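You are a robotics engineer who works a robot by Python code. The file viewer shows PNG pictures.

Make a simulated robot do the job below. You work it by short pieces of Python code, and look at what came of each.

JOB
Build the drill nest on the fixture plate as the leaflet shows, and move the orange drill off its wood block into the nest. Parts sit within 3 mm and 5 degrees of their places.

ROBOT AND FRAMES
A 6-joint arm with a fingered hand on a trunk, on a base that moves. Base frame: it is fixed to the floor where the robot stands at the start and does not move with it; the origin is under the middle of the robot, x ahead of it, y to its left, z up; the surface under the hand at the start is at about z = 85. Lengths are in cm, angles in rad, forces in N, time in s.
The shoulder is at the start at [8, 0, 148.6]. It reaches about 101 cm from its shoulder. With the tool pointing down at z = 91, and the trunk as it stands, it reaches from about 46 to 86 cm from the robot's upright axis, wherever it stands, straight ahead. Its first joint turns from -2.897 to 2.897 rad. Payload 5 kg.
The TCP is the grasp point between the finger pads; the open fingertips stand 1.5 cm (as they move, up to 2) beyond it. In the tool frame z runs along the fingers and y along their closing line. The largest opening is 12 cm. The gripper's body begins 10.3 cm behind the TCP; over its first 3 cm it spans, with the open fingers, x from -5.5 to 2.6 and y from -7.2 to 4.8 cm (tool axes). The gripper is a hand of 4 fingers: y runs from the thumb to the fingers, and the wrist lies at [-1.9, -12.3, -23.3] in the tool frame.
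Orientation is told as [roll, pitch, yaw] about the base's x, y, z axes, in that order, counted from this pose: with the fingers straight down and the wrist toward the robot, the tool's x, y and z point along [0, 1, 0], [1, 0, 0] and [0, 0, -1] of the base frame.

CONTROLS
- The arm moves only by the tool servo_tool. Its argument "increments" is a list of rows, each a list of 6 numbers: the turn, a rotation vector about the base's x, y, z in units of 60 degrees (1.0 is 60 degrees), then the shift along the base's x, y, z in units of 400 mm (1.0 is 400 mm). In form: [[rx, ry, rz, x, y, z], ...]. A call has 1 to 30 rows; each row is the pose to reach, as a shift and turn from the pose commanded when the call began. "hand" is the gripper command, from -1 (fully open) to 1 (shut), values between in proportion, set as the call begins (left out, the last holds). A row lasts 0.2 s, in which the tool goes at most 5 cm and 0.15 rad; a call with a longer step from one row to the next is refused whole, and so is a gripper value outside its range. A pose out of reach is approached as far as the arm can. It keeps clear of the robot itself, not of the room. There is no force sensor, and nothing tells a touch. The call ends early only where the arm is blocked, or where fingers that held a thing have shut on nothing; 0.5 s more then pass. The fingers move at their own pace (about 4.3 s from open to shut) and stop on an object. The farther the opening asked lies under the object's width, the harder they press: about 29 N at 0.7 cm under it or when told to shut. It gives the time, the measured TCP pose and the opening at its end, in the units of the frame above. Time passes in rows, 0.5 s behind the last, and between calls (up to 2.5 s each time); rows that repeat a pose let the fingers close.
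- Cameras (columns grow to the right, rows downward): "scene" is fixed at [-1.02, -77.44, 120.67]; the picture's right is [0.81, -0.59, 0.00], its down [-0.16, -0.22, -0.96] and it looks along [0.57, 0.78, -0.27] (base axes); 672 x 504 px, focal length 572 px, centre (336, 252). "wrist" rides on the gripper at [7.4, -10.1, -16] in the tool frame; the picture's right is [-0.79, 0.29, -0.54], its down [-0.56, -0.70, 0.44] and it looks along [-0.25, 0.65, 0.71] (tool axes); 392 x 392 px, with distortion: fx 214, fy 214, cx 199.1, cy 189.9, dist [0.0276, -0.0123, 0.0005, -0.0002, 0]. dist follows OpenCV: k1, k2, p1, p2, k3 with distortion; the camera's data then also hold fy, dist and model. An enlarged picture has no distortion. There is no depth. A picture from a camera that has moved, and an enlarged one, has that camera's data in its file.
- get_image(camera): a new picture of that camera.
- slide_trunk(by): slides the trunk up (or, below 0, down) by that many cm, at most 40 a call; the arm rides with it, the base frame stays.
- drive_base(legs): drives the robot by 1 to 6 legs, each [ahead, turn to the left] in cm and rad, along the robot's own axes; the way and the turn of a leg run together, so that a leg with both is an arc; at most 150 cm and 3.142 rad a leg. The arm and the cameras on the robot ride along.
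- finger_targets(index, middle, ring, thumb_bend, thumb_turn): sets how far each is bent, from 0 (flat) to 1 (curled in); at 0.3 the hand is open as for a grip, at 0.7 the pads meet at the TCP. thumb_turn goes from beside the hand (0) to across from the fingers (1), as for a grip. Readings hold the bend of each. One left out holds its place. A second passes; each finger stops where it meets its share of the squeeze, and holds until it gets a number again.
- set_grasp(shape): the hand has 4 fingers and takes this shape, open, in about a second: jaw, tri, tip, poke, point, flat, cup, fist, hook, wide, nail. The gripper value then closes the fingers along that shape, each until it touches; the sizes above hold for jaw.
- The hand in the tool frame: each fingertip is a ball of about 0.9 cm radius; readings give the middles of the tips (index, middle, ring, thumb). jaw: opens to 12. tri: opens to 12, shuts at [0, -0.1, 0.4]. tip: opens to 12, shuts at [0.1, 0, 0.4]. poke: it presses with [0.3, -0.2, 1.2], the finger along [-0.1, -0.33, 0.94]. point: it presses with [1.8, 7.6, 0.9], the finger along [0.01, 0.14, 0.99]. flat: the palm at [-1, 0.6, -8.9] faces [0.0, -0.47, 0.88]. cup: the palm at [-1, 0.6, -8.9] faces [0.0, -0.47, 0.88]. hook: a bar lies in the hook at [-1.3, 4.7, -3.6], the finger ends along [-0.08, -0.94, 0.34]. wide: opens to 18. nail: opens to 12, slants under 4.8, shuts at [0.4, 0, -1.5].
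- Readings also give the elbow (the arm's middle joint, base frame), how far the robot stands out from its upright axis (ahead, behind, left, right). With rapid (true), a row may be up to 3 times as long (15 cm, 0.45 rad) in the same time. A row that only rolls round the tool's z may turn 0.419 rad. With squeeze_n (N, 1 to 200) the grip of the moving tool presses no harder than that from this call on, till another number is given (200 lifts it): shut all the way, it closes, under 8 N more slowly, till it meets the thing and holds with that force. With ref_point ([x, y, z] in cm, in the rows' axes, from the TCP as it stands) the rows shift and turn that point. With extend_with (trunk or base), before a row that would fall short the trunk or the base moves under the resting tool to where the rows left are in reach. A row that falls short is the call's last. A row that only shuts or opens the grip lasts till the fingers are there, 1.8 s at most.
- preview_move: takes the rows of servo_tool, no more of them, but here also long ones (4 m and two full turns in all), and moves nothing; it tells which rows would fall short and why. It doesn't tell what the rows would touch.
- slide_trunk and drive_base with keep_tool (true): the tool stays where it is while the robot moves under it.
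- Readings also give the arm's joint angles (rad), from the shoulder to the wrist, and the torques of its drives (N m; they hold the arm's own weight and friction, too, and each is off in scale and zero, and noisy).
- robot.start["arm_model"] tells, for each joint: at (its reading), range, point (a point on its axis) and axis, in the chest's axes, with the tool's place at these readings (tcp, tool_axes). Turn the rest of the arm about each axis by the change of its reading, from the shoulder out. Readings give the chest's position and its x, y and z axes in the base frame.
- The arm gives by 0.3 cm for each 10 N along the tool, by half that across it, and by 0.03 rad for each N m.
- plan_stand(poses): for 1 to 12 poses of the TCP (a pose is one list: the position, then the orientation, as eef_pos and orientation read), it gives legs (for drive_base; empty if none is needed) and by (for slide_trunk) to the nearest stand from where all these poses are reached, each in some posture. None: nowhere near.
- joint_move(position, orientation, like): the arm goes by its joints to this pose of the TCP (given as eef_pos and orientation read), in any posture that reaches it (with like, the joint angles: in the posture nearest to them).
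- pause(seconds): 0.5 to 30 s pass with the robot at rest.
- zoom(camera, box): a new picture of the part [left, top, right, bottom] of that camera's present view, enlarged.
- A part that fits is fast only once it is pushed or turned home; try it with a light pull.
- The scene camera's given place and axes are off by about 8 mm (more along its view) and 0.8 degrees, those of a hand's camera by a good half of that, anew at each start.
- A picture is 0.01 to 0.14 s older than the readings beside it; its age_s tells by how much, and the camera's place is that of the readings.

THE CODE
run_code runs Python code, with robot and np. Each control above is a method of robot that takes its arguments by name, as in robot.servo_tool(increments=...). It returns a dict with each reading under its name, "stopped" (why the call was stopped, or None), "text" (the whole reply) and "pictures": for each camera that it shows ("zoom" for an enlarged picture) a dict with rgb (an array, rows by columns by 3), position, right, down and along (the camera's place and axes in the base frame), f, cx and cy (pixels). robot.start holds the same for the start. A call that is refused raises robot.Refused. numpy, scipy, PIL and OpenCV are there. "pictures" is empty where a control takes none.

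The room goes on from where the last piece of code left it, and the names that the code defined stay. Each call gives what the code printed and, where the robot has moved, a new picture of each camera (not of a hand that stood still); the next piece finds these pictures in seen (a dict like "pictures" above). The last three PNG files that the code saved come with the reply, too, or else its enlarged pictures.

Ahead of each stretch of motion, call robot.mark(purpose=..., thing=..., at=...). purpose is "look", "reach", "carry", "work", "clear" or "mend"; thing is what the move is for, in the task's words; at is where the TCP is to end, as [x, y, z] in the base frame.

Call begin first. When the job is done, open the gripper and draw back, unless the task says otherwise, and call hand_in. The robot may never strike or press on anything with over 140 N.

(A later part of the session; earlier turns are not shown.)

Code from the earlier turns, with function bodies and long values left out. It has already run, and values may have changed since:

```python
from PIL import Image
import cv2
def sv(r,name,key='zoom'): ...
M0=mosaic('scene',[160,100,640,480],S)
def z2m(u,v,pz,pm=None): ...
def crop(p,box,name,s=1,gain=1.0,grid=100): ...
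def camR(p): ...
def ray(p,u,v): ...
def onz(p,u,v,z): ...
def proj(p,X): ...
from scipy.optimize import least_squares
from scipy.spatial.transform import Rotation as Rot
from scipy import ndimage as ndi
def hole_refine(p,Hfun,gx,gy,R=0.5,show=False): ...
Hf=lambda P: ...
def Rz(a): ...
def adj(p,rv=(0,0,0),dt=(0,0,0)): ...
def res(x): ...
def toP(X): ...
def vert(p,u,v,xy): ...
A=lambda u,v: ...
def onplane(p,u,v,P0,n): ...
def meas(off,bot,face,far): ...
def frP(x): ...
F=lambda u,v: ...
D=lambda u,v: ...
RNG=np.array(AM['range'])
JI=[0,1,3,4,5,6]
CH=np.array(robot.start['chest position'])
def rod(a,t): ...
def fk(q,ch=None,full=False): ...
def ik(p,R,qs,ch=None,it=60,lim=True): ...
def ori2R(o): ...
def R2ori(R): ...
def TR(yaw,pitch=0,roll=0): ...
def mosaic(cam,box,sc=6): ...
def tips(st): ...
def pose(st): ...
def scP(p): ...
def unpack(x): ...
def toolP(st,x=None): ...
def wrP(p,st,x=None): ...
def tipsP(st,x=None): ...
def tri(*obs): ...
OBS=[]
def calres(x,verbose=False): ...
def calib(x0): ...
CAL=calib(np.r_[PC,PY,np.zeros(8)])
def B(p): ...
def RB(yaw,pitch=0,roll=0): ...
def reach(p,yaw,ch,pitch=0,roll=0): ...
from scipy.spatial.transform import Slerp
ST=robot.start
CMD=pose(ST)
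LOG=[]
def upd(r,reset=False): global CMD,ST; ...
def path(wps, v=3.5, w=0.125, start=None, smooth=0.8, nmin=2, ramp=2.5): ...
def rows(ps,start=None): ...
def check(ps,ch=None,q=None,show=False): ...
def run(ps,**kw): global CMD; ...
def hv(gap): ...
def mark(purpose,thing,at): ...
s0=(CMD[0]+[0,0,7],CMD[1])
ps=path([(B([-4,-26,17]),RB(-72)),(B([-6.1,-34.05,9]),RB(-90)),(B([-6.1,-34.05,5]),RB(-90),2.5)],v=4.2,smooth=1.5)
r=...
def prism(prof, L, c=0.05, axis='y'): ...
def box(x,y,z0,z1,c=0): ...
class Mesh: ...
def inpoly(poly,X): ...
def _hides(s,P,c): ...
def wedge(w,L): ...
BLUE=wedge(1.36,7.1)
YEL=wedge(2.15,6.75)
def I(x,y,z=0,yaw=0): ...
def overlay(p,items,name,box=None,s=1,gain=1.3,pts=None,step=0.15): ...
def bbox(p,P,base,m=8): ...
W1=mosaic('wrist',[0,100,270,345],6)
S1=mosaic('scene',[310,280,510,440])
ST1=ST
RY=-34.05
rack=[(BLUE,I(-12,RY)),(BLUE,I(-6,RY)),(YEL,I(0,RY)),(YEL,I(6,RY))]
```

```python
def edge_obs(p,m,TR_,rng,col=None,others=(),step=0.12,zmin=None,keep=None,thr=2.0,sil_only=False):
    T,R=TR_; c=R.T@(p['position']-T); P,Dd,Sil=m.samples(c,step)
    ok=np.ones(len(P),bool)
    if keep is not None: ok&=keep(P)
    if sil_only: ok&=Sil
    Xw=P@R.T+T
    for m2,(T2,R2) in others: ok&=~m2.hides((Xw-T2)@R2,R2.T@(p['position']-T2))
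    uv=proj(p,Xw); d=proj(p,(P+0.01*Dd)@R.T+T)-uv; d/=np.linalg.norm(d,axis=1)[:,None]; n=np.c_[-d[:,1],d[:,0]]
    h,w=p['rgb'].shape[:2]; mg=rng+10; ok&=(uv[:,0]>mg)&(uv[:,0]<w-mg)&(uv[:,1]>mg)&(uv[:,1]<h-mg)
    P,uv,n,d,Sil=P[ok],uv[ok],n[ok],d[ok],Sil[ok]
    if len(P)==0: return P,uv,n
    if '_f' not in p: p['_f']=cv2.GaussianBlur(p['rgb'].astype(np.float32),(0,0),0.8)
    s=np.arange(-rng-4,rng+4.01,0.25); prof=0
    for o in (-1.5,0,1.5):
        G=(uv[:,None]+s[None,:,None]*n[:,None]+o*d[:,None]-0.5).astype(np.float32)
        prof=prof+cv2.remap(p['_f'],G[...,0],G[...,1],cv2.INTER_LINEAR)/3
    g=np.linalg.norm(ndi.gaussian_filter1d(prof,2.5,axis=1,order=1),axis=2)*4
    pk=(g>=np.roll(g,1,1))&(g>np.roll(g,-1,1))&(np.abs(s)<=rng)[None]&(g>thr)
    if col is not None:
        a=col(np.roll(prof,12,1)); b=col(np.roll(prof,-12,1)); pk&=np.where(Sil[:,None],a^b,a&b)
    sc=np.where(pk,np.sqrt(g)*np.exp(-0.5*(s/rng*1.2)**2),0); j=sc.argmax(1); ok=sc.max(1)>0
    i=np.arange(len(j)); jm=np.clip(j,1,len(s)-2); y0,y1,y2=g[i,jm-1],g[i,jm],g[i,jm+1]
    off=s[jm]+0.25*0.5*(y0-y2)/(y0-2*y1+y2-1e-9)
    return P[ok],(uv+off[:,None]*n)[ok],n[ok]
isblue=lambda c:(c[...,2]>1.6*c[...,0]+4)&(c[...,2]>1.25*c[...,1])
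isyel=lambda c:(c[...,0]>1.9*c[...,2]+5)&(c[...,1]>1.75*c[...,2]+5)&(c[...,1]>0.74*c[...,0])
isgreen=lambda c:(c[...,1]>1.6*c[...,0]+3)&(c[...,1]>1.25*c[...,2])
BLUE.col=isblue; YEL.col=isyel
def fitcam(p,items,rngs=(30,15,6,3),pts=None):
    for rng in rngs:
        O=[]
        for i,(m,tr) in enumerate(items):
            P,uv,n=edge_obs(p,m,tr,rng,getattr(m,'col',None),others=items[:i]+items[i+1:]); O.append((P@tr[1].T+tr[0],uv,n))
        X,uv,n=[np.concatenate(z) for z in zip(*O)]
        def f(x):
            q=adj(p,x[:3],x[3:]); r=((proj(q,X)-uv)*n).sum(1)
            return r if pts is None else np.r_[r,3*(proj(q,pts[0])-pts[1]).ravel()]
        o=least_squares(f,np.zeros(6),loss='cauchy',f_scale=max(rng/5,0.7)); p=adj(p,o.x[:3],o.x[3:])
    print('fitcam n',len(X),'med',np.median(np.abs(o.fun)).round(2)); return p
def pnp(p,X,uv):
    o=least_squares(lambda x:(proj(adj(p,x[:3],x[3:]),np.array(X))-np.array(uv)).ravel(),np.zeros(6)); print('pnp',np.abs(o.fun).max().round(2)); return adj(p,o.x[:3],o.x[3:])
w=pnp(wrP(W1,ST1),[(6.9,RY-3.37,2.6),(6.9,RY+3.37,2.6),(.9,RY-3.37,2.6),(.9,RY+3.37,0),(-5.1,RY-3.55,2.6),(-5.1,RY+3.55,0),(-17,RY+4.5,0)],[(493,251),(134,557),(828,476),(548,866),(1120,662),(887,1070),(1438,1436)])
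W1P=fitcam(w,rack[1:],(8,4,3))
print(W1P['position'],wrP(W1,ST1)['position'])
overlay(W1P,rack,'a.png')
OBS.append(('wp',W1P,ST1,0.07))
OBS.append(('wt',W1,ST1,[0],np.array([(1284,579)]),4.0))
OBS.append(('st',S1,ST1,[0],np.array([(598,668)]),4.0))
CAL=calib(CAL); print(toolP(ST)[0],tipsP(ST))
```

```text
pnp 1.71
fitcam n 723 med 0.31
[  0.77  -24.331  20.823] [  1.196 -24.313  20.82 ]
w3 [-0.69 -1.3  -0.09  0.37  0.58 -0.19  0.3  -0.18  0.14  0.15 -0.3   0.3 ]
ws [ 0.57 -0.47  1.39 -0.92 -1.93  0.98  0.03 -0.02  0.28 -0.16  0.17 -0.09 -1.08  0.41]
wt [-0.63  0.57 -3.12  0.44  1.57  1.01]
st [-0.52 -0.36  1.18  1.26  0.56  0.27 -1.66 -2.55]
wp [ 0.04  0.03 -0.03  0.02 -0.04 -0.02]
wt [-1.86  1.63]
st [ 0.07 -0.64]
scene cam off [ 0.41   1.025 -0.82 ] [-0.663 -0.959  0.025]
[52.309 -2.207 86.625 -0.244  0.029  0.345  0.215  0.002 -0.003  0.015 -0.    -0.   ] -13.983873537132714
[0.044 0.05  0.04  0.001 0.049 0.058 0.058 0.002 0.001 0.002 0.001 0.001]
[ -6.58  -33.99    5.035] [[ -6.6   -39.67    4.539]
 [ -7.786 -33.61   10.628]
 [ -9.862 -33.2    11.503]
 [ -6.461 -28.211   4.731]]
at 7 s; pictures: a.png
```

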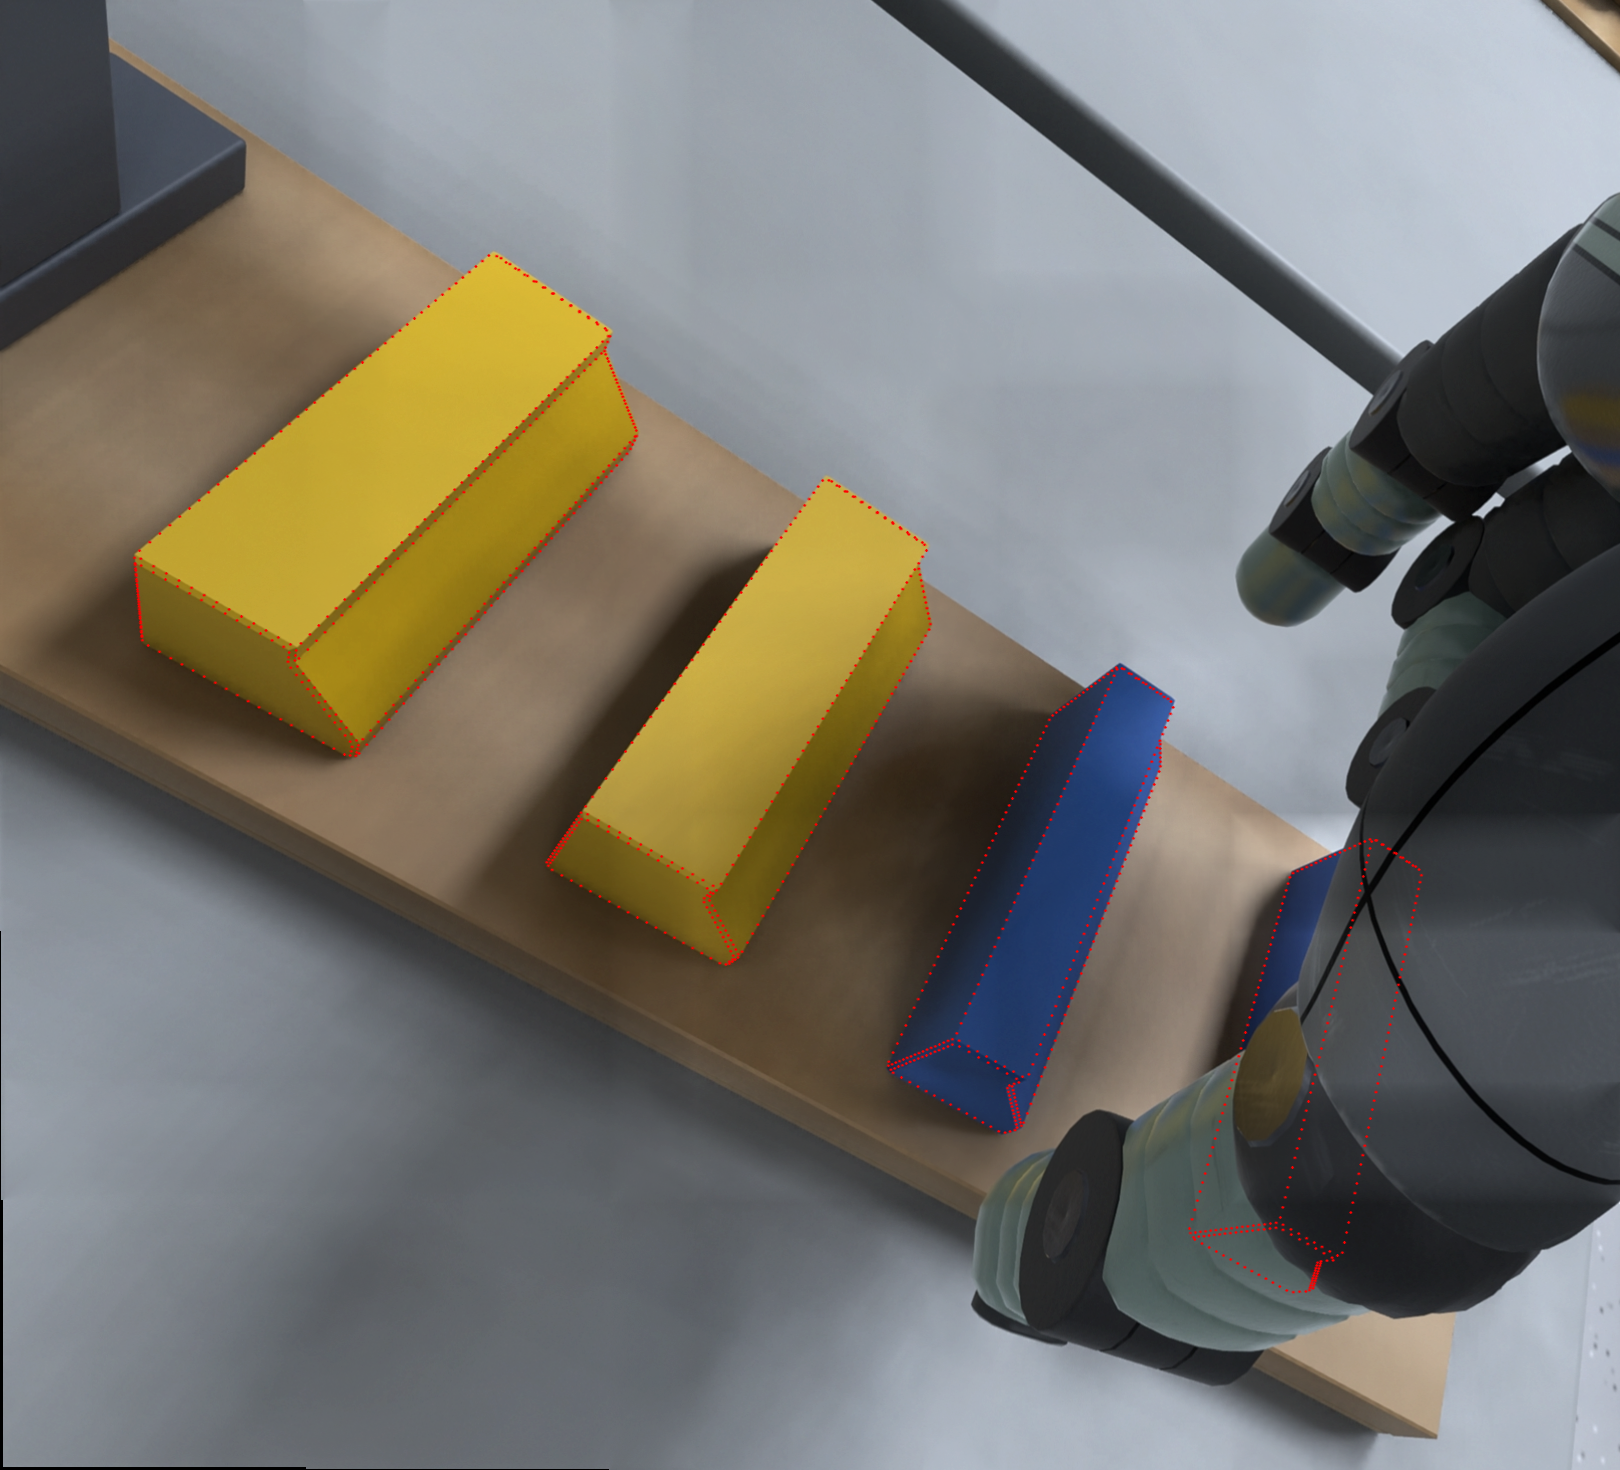

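```python
CMD=(CMD[0]+[-0.08,0.04,0.02],CMD[1])
g=B([-6.0,RY,1.85]); mark('reach','blue side block',g)
run(path([(g,RB(-90))],v=1.6,ramp=1.5))
r=run([CMD],hand=1,squeeze_n=20)
W2=mosaic('wrist',[100,165,250,335],6); S2=mosaic('scene',[335,350,447,434]); ST2=ST
overlay(wrP(W2,ST),rack,'a.png',pts=tipsP(ST)); overlay(scP(S2),rack,'b.png',pts=tipsP(ST),s=1.5)
```

```text
t 8.3 stop None TCP(P) [ -6.04 -34.04   1.9 ] rpy [ -0.12   0.06 -90.18] err [-0.04  0.02  0.05] [ 0.08  0.1  -0.18] gap 9.47
   tips [[0.01, 5.68, 0.49], [-1.22, -0.38, -5.59], [-3.3, -0.78, -6.46], [0.09, -5.78, 0.31]] bend [0.37, 0.93, 0.95, 0.39, 0.98] 
   q [0.599, 0.002, 0.0, 1.593, -0.613, -1.384, 1.272] tau [-0.1, 11.71, 0.6, 8.0, -1.12, 0.49, 0.12] chest [-0.07, 0.1, 155.61]
t 10.2 stop None TCP(P) [ -6.02 -34.04   1.88] rpy [ -0.12   0.06 -90.18] err [-0.02  0.02  0.03] [ 0.08  0.1  -0.18] gap 6.48
   tips [[0.08, 4.19, 0.45], [-1.13, -0.35, -6.27], [-3.28, -0.75, -7.23], [-0.01, -4.18, 0.29]] bend [0.47, 0.97, 0.99, 0.49, 1.0] 
   q [0.599, 0.002, 0.0, 1.592, -0.611, -1.384, 1.272] tau [0.82, 12.69, 1.18, 8.25, -1.1, 0.4, 0.13] chest [-0.04, 0.09, 155.61]
at 10 s; pictures: scene, wrist, a.png, b.png
```

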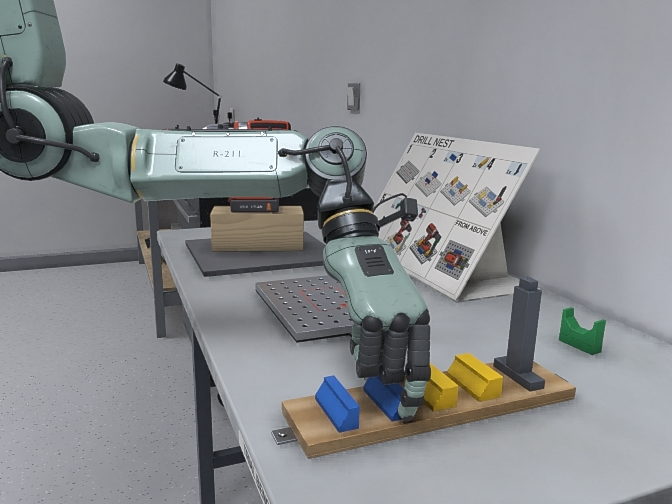

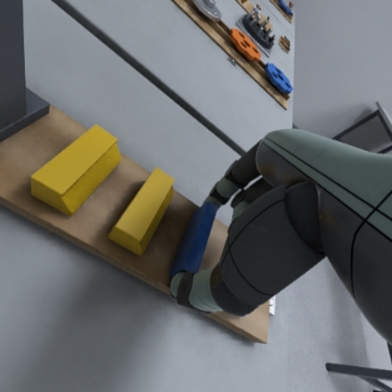

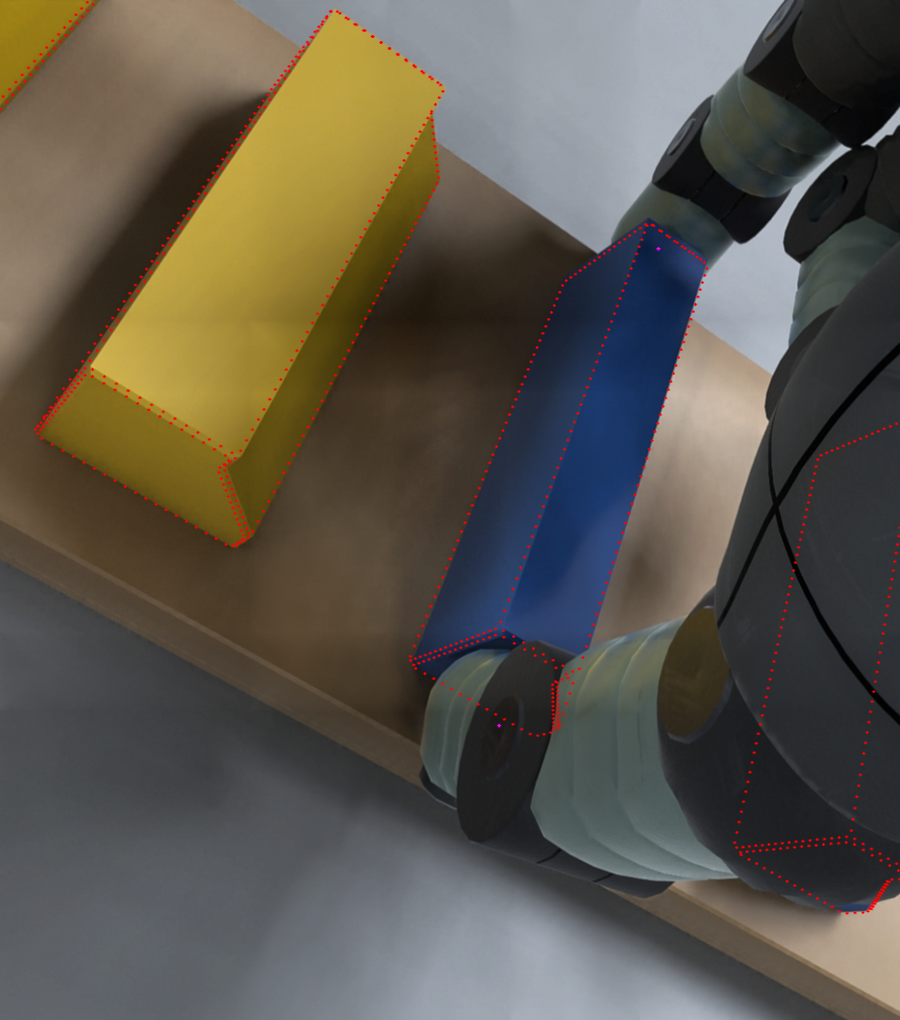

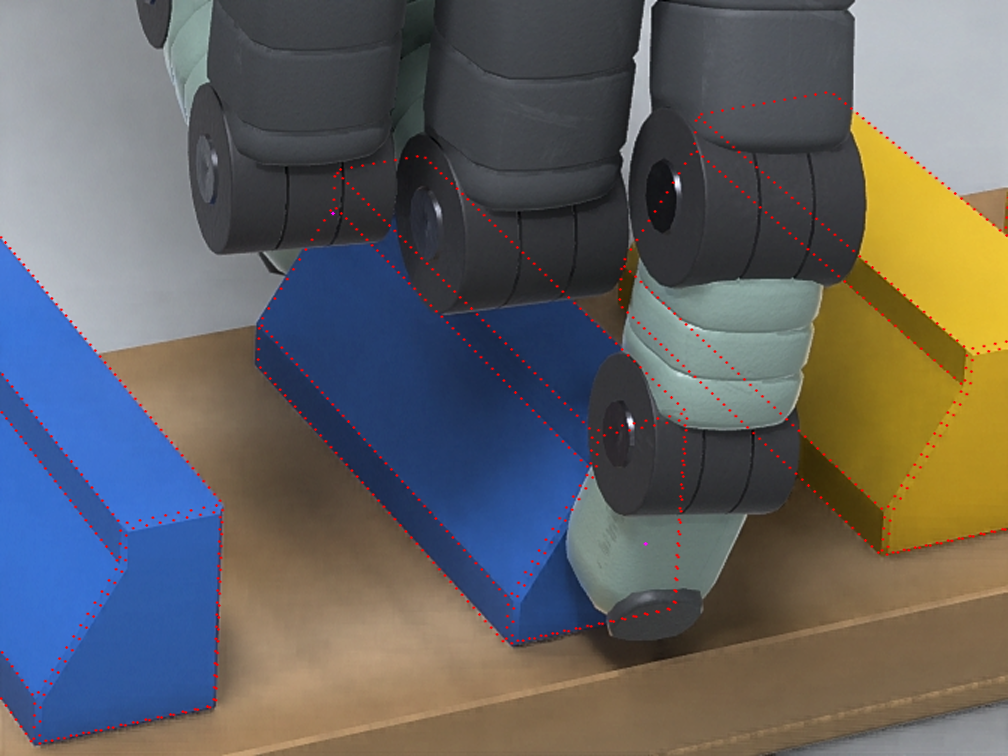

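```python
W2P=fitcam(wrP(mosaic('wrist',[10,110,230,290],6),ST),rack[2:],(10,4,3)); OBS.append(('wp',W2P,ST,0.07))
mark('carry','blue side block',B([5,0,1.85]))
run(path([(B([-6,RY,3.4]),RB(-90),0.7),(B([-6,RY,5.0]),RB(-90),1.6)],ramp=1.5))
W3=mosaic('wrist',[10,110,250,320],6); S3=mosaic('scene',[335,340,447,424]); ST3=ST
it=rack[2:]+[(BLUE,I(-6,RY,3.13))]
overlay(wrP(W3,ST),it,'a.png',pts=tipsP(ST)); overlay(scP(S3),it[2:],'b.png',pts=tipsP(ST),s=2,gain=1.6)
```

```text
fitcam n 580 med 0.33
t 11.5 stop None TCP(P) [ -6.04 -34.01   4.99] rpy [ -0.     0.06 -90.18] err [-0.03  0.05 -0.01] [ 0.06 -0.01 -0.18] gap 6.48
   tips [[0.08, 4.19, 0.45], [-1.2, -0.31, -6.9], [-3.27, -0.54, -7.81], [-0.01, -4.18, 0.29]] bend [0.47, 1.0, 1.0, 0.49, 1.0] 
   q [0.599, -0.002, 0.0, 1.691, -0.604, -1.461, 1.216] tau [0.33, 11.86, 0.62, 7.31, -1.13, 0.43, 0.21] chest [-0.04, 0.08, 155.61]
at 12 s; pictures: scene, wrist, a.png, b.png
```

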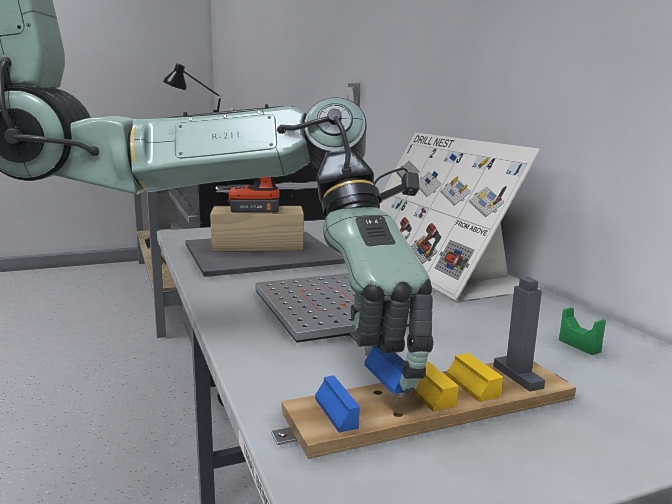

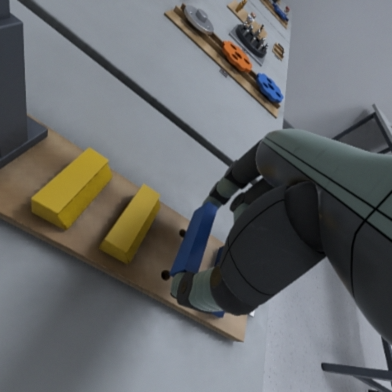

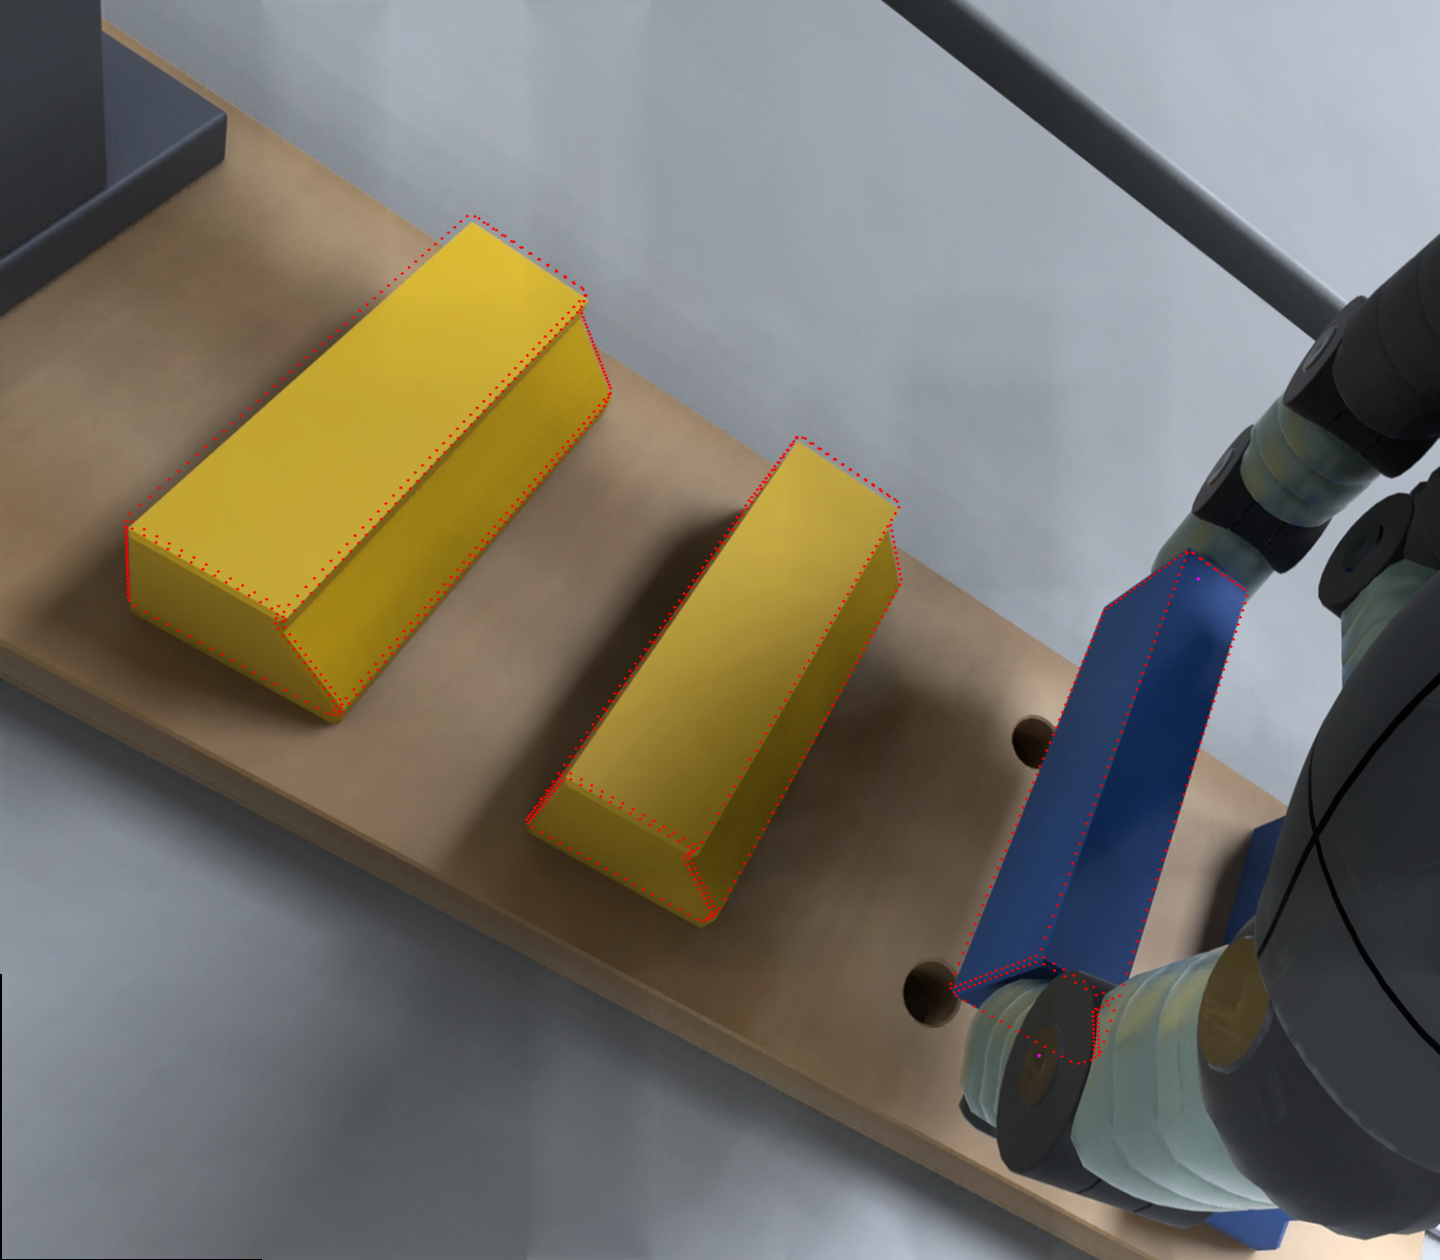

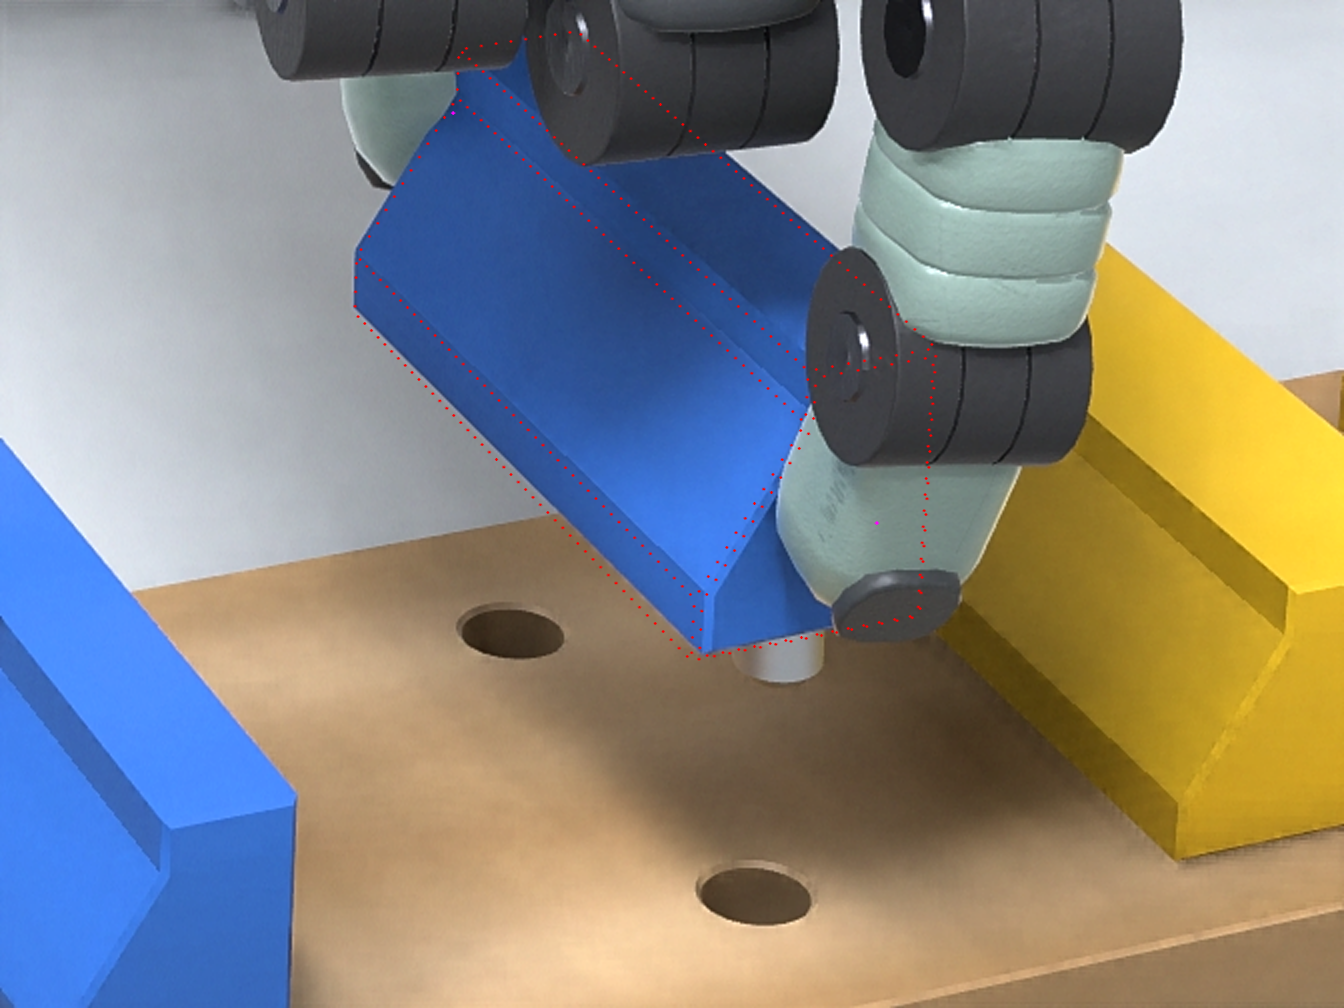

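```python
def fitpart(m,tr,views,rngs=(10,5,3),others=(),wts=None,verbose=True,keep=None):
    T,R=tr
    for rng in rngs:
        O=[edge_obs(p,m,(T,R),rng,getattr(m,'col',None),others=others,step=0.06,keep=keep) for p in views]
        def f(x):
            R2=Rot.from_rotvec(x[:3]).as_matrix()@R
            return np.concatenate([((proj(p,P@R2.T+T+x[3:])-uv)*n).sum(1) for p,(P,uv,n) in zip(views,O) if len(P)])
        o=least_squares(f,np.zeros(6),loss='cauchy',f_scale=max(rng/4,0.8)); R=Rot.from_rotvec(o.x[:3]).as_matrix()@R; T=T+o.x[3:]
    sd=np.sqrt(np.diag(np.linalg.pinv(o.jac.T@o.jac)))*3
    if verbose: print('part n',[len(x[0]) for x in O],'med',np.median(np.abs(o.fun)).round(2),'T',T,'rpy',Rot.from_matrix(R).as_euler('xyz',degrees=True).round(2),'sd',np.degrees(sd[:3]).round(2),sd[3:])
    return T,R
def circ(c,r,n=40):
    a=np.linspace(0,2*np.pi,n,endpoint=False); return np.asarray(c)+np.c_[r*np.cos(a),r*np.sin(a),0*a]
MP=scP(M0)
# refine the sizes and rack poses (upright on rack)
def fitdims(mk,d0,tr0,views,col,others=()):
    d=np.array(d0,float); x=np.array(tr0,float)
    for rng in (5,3,3):
        m=mk(d); O=[edge_obs(p,m,I(*x[:2],0,x[2]),rng,col,others=others,step=0.06) for p in views]
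        V0=np.concatenate([[a,b] for a,b,_ in m.E]).reshape(-1,2,3); idx=[]
        for P,uv,n in O:
            e=V0[:,1]-V0[:,0]; t=np.clip(((P[:,None]-V0[None,:,0])*e).sum(-1)/(e*e).sum(-1),0,1); dd=np.linalg.norm(V0[None,:,0]+t[...,None]*e-P[:,None],axis=-1); j=dd.argmin(1); idx.append((j,t[np.arange(len(j)),j]))
        def f(z):
            V=np.array([[a,b] for a,b,_ in mk(z[3:]).E]); T,R=I(*z[:2],0,z[2])
            return np.concatenate([((proj(p,(V[j,0]+t[:,None]*(V[j,1]-V[j,0]))@R.T+T)-uv)*n).sum(1) for p,(P,uv,n),(j,t) in zip(views,O,idx)])
        def jac(z): return np.stack([(f(z+e)-f(z-e))/0.02 for e in np.eye(len(z))*0.01],1)
        o=least_squares(f,np.r_[x,d],jac=jac,loss='cauchy',f_scale=0.8); x,d=o.x[:3],o.x[3:]
    print(x,d,np.median(np.abs(o.fun)).round(2),len(o.fun)); return x,d
mk=lambda d:Mesh(prism([(-d[0],0),(0.9,0),(0.9,d[2]),(1-d[0],d[2]),(1-d[0],2.1),(-d[0],0.6)],d[1]))
for x,d,c in [(-12,[1.36,7.1,2.6],isblue),(-6,[1.36,7.1,2.6],isblue),(0,[2.15,6.75,2.6],isyel),(6,[2.15,6.75,2.6],isyel)]:
    fitdims(mk,d,[x,RY,0],[MP,W1P] if x>-10 else [MP],c)
W3P=fitcam(wrP(W3,ST3),rack[2:],(10,4,3)); S3P=scP(S3)
pt=fitpart(BLUE,I(-6,RY,3.13),[W3P,S3P])
pg=np.r_[circ([0,-2.5,-0.8],0.4),circ([0,2.5,-0.8],0.4)]@pt[1].T+pt[0]
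hs=np.r_[circ([-6,RY-2.5,0],0.52),circ([-6,RY+2.5,0],0.52)]
overlay(S3P,[(BLUE,pt)],'a.png',box=(160,130,480,480),s=4,pts=np.r_[pg,hs],gain=1.6)
overlay(W3P,[(BLUE,pt)],'b.png',box=(880,520,1280,1060),s=2,pts=np.r_[pg,hs],gain=1.6)
```

```text
[-12.009 -34.028   0.003] [1.357 7.165 2.597] 0.07 726
[ -6.001 -34.047   0.053] [1.36  7.15  2.593] 0.21 1095
[  0.004 -34.035   0.035] [2.164 6.729 2.596] 0.17 1042
[  6.003 -34.045  -0.017] [2.158 6.745 2.6  ] 0.24 1399
fitcam n 551 med 0.23
part n [385, 452] med 0.17 T [ -5.982 -34.104   3.216] rpy [-0.07 -0.13  0.74] sd [0.1  0.14 0.07] [0.005 0.022 0.004]
at 12 s; pictures: a.png, b.png
```

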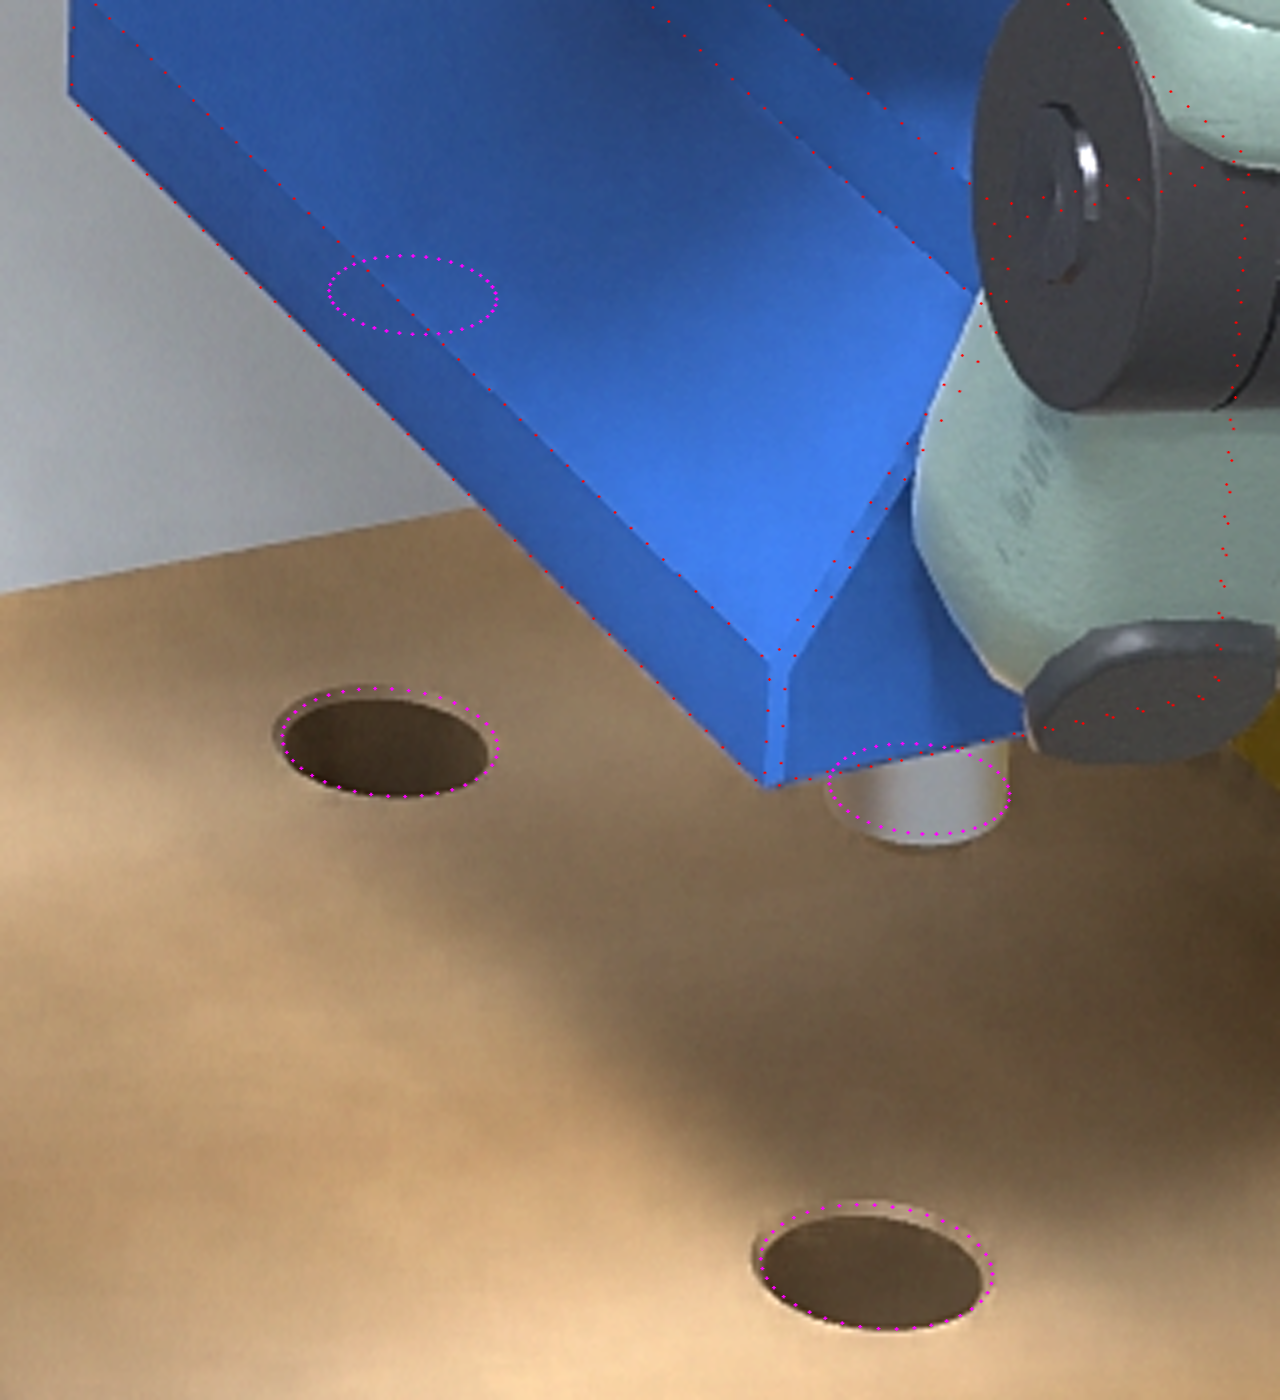

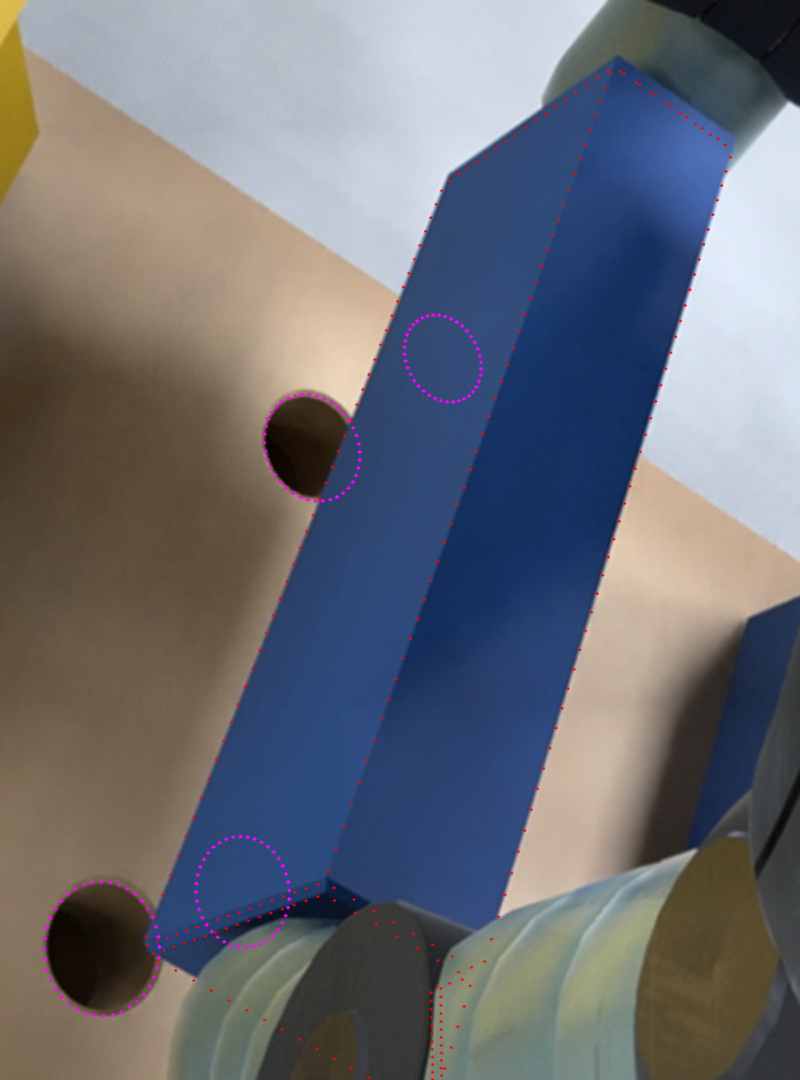

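```python
BLUE=wedge(1.36,7.18); BLUE.col=isblue; YEL=wedge(2.16,6.74); YEL.col=isyel
RY=-34.04; rack=[(BLUE,I(-12,RY)),(BLUE,I(-6,RY)),(YEL,I(0,RY)),(YEL,I(6,RY))]
pt=fitpart(BLUE,pt,[W3P,S3P]); OBS.append(('wp',W3P,ST3,0.07))
def cmdP():
    T,R,_,_=unpack(CAL); return R.T@(CMD[0]-T),R.T@CMD[1]
def hold(pt):
    global REL
    tp,tR=cmdP(); REL=(pt[1].T@(tp-pt[0]),pt[1].T@tR)  # commanded tool in part frame
def at(tr,v=None):
    T,R,_,_=unpack(CAL); o=(B(tr[0]+tr[1]@REL[0]),R@tr[1]@REL[1]); return o if v is None else o+(v,)
hold(pt)
ps=path([at(I(-4.5,-29,4.5)),at(I(4.3,-2,4)),at(I(5,0,1.4),1.8)],v=4,smooth=1.0)
if check(ps): run(ps)
```

```text
part n [406, 438] med 0.17 T [ -5.981 -34.174   3.216] rpy [-0.08 -0.13  0.74] sd [0.11 0.13 0.07] [0.005 0.015 0.004]
rows 13 margins [2.28 1.15 0.86 2.21 0.17 1.05]
t 14.6 stop None TCP(P) [4.99 0.3  3.11] rpy [ -0.17   0.4  -90.7 ] err [ 0.04  0.17 -0.07] [ 0.32 -0.04  0.05] gap 6.45
   tips [[-0.02, 4.22, 0.49], [-1.2, -0.31, -6.9], [-3.27, -0.54, -7.81], [0.04, -4.1, 0.42]] bend [0.47, 1.0, 1.0, 0.49, 1.0] 
   q [-0.175, 0.349, 0.0, 1.176, -0.586, -1.789, 1.951] tau [1.49, 18.41, -0.06, 6.99, -1.03, -0.36, 0.2] chest [-0.05, 0.1, 155.61]
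at 15 s; pictures: scene, wrist
```

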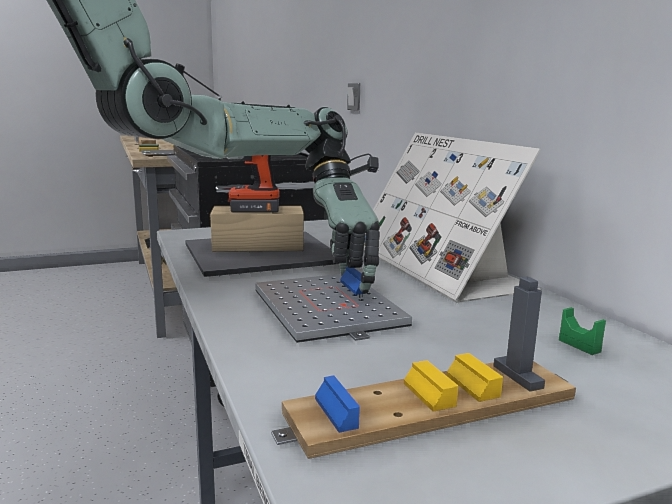

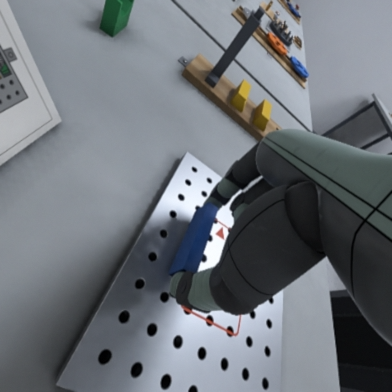

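```python
W4=mosaic('wrist',[50,145,290,392],6); S4=mosaic('scene',[300,245,412,329]); ST4=ST
HOLES=np.array([(i*2.5,j*2.5,0) for i in range(-3,4) for j in range(-4,5)])
PLATE=Mesh(box(19,24,-1.2,0))
HC=np.concatenate([circ(h,0.47,24) for h in HOLES])
overlay(wrP(W4,ST),[(PLATE,I(0,0)),(BLUE,I(5,0,1.4))],'a.png',pts=HC,gain=1.1)
```

```text
at 15 s; pictures: a.png
```

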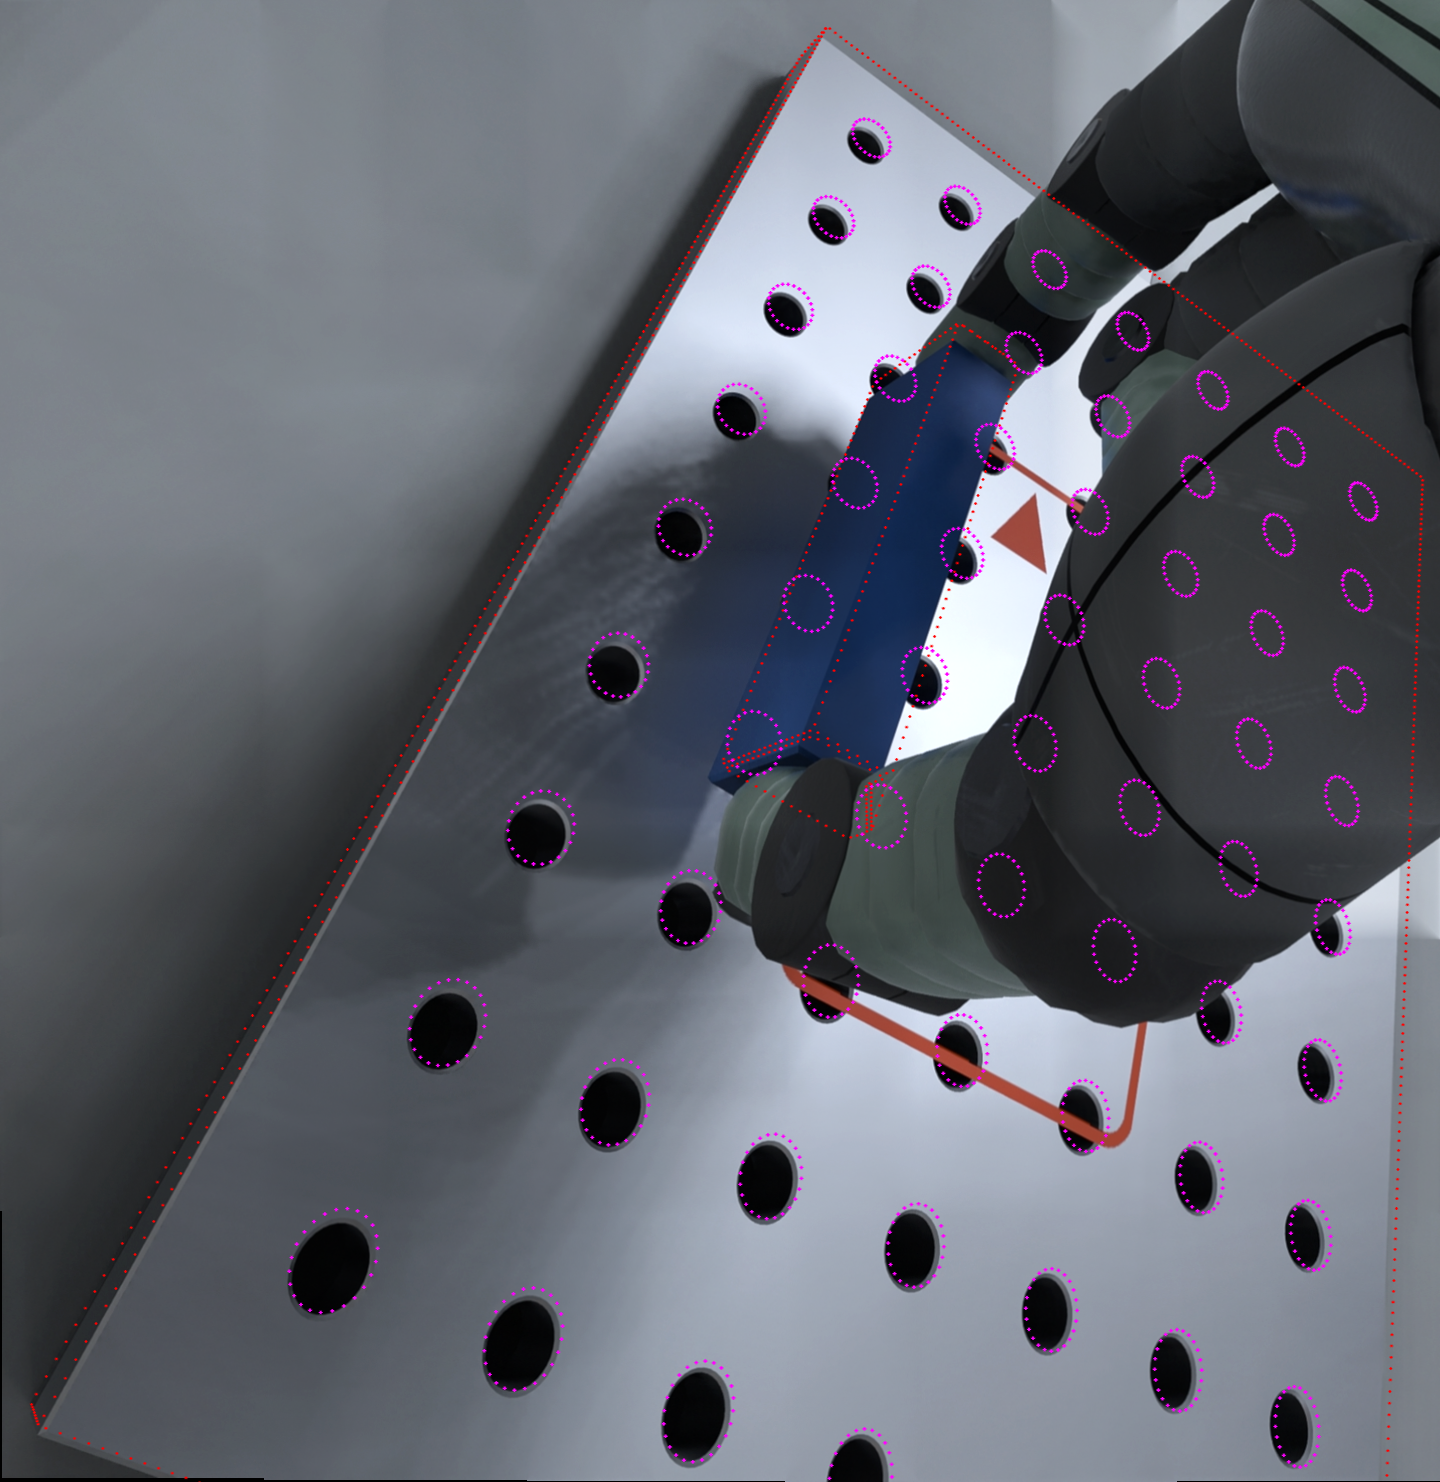

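```python
def fitholes(p,zc=-0.05,verbose=True):
    g=cv2.GaussianBlur(p['rgb'].astype(np.float32).max(-1),(0,0),0.8); h,w=g.shape; rin=0.42
    for it in range(3):
        pts=[];cs=[]
        for H_ in HOLES:
            c=H_+[0,0,zc]
            if (c-p['position'])@p['along']<3: continue
            a=np.linspace(0,2*np.pi,36,endpoint=False); rr=np.arange(0.1,0.75,0.005)
            X=c+np.stack([np.cos(a)[:,None]*rr,np.sin(a)[:,None]*rr,0*a[:,None]*rr],-1); uv=(proj(p,X)-0.5).astype(np.float32)
            if uv.min()<3 or uv[...,0].max()>w-4 or uv[...,1].max()>h-4: continue
            pr=cv2.remap(g,uv[...,0],uv[...,1],cv2.INTER_LINEAR); dk=np.median(pr[:,:10])
            if np.percentile(pr[:,-1],10)<dk*1.6+12: continue
            gr=ndi.gaussian_filter1d(pr,2,axis=1,order=1); j0=(pr>dk*1.3+10).argmax(1)
            j=np.array([max(x-2,0)+gr[i,max(x-2,0):x+7].argmax() for i,x in enumerate(j0)])
            Q=X[np.arange(36),j][:,:2]
            o=least_squares(lambda z:np.linalg.norm(Q-z[:2],axis=1)-z[2],[*c[:2],rin],loss='cauchy',f_scale=0.01)
            good=np.abs(o.fun)<0.015
            if good.mean()<0.75 or abs(o.x[2]-0.42)>0.04: continue
            pts.append(uv[np.arange(36),j][good]+0.5); cs.append(np.tile(c,(good.sum(),1)))
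        nh=len(pts); pts=np.concatenate(pts).astype(float);cs=np.concatenate(cs)
        def f(x):
            q=adj(p,x[:3],x[3:6]); d=np.c_[(pts[:,0]-q['cx'])/q['f'],(pts[:,1]-q['cy'])/q['f'],np.ones(len(pts))]@camR(q)
            X=q['position']+d*((zc-q['position'][2])/d[:,2])[:,None]; return np.linalg.norm(X-cs,axis=1)-x[6]
        o=least_squares(f,np.r_[np.zeros(6),rin],loss='cauchy',f_scale=0.02); p=adj(p,o.x[:3],o.x[3:6]); rin=o.x[6]
    if verbose: print('holes',nh,'r',rin.round(3),'rms',o.fun.std().round(4),'cam',p['position'])
    return p
W4P=fitholes(wrP(W4,ST)); print(wrP(W4,ST)['position']); S4P=scP(S4)
pt=fitpart(BLUE,I(5,0.15,1.35),[W4P,S4P],(12,6,3))
def pegs(pt,z=-0.85): return np.array([[0,-2.5,z],[0,2.5,z]])@pt[1].T+pt[0]
def pegc(pt): return np.r_[circ([0,-2.5,-0.85],0.4),circ([0,2.5,-0.85],0.4)]@pt[1].T+pt[0]
print(pegs(pt))
overlay(S4P,[(BLUE,pt)],'a.png',box=(200,100,500,380),s=4,pts=np.r_[pegc(pt),HC],gain=1.4)
overlay(W4P,[(PLATE,I(0,0)),(BLUE,pt)],'b.png',box=(450,0,1150,1000),pts=HC,gain=1.3,s=1.3)
```

```text
holes 18 r 0.416 rms 0.0086 cam [12.535  9.834 19.053]
[12.454  9.845 18.922]
part n [302, 555] med 0.14 T [5.014 0.132 1.36 ] rpy [-0.09 -0.24 -1.3 ] sd [0.12 0.19 0.09] [0.008 0.012 0.004]
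[[ 4.96  -2.369  0.514]
 [ 5.074  2.63   0.507]]
at 15 s; pictures: a.png, b.png
```

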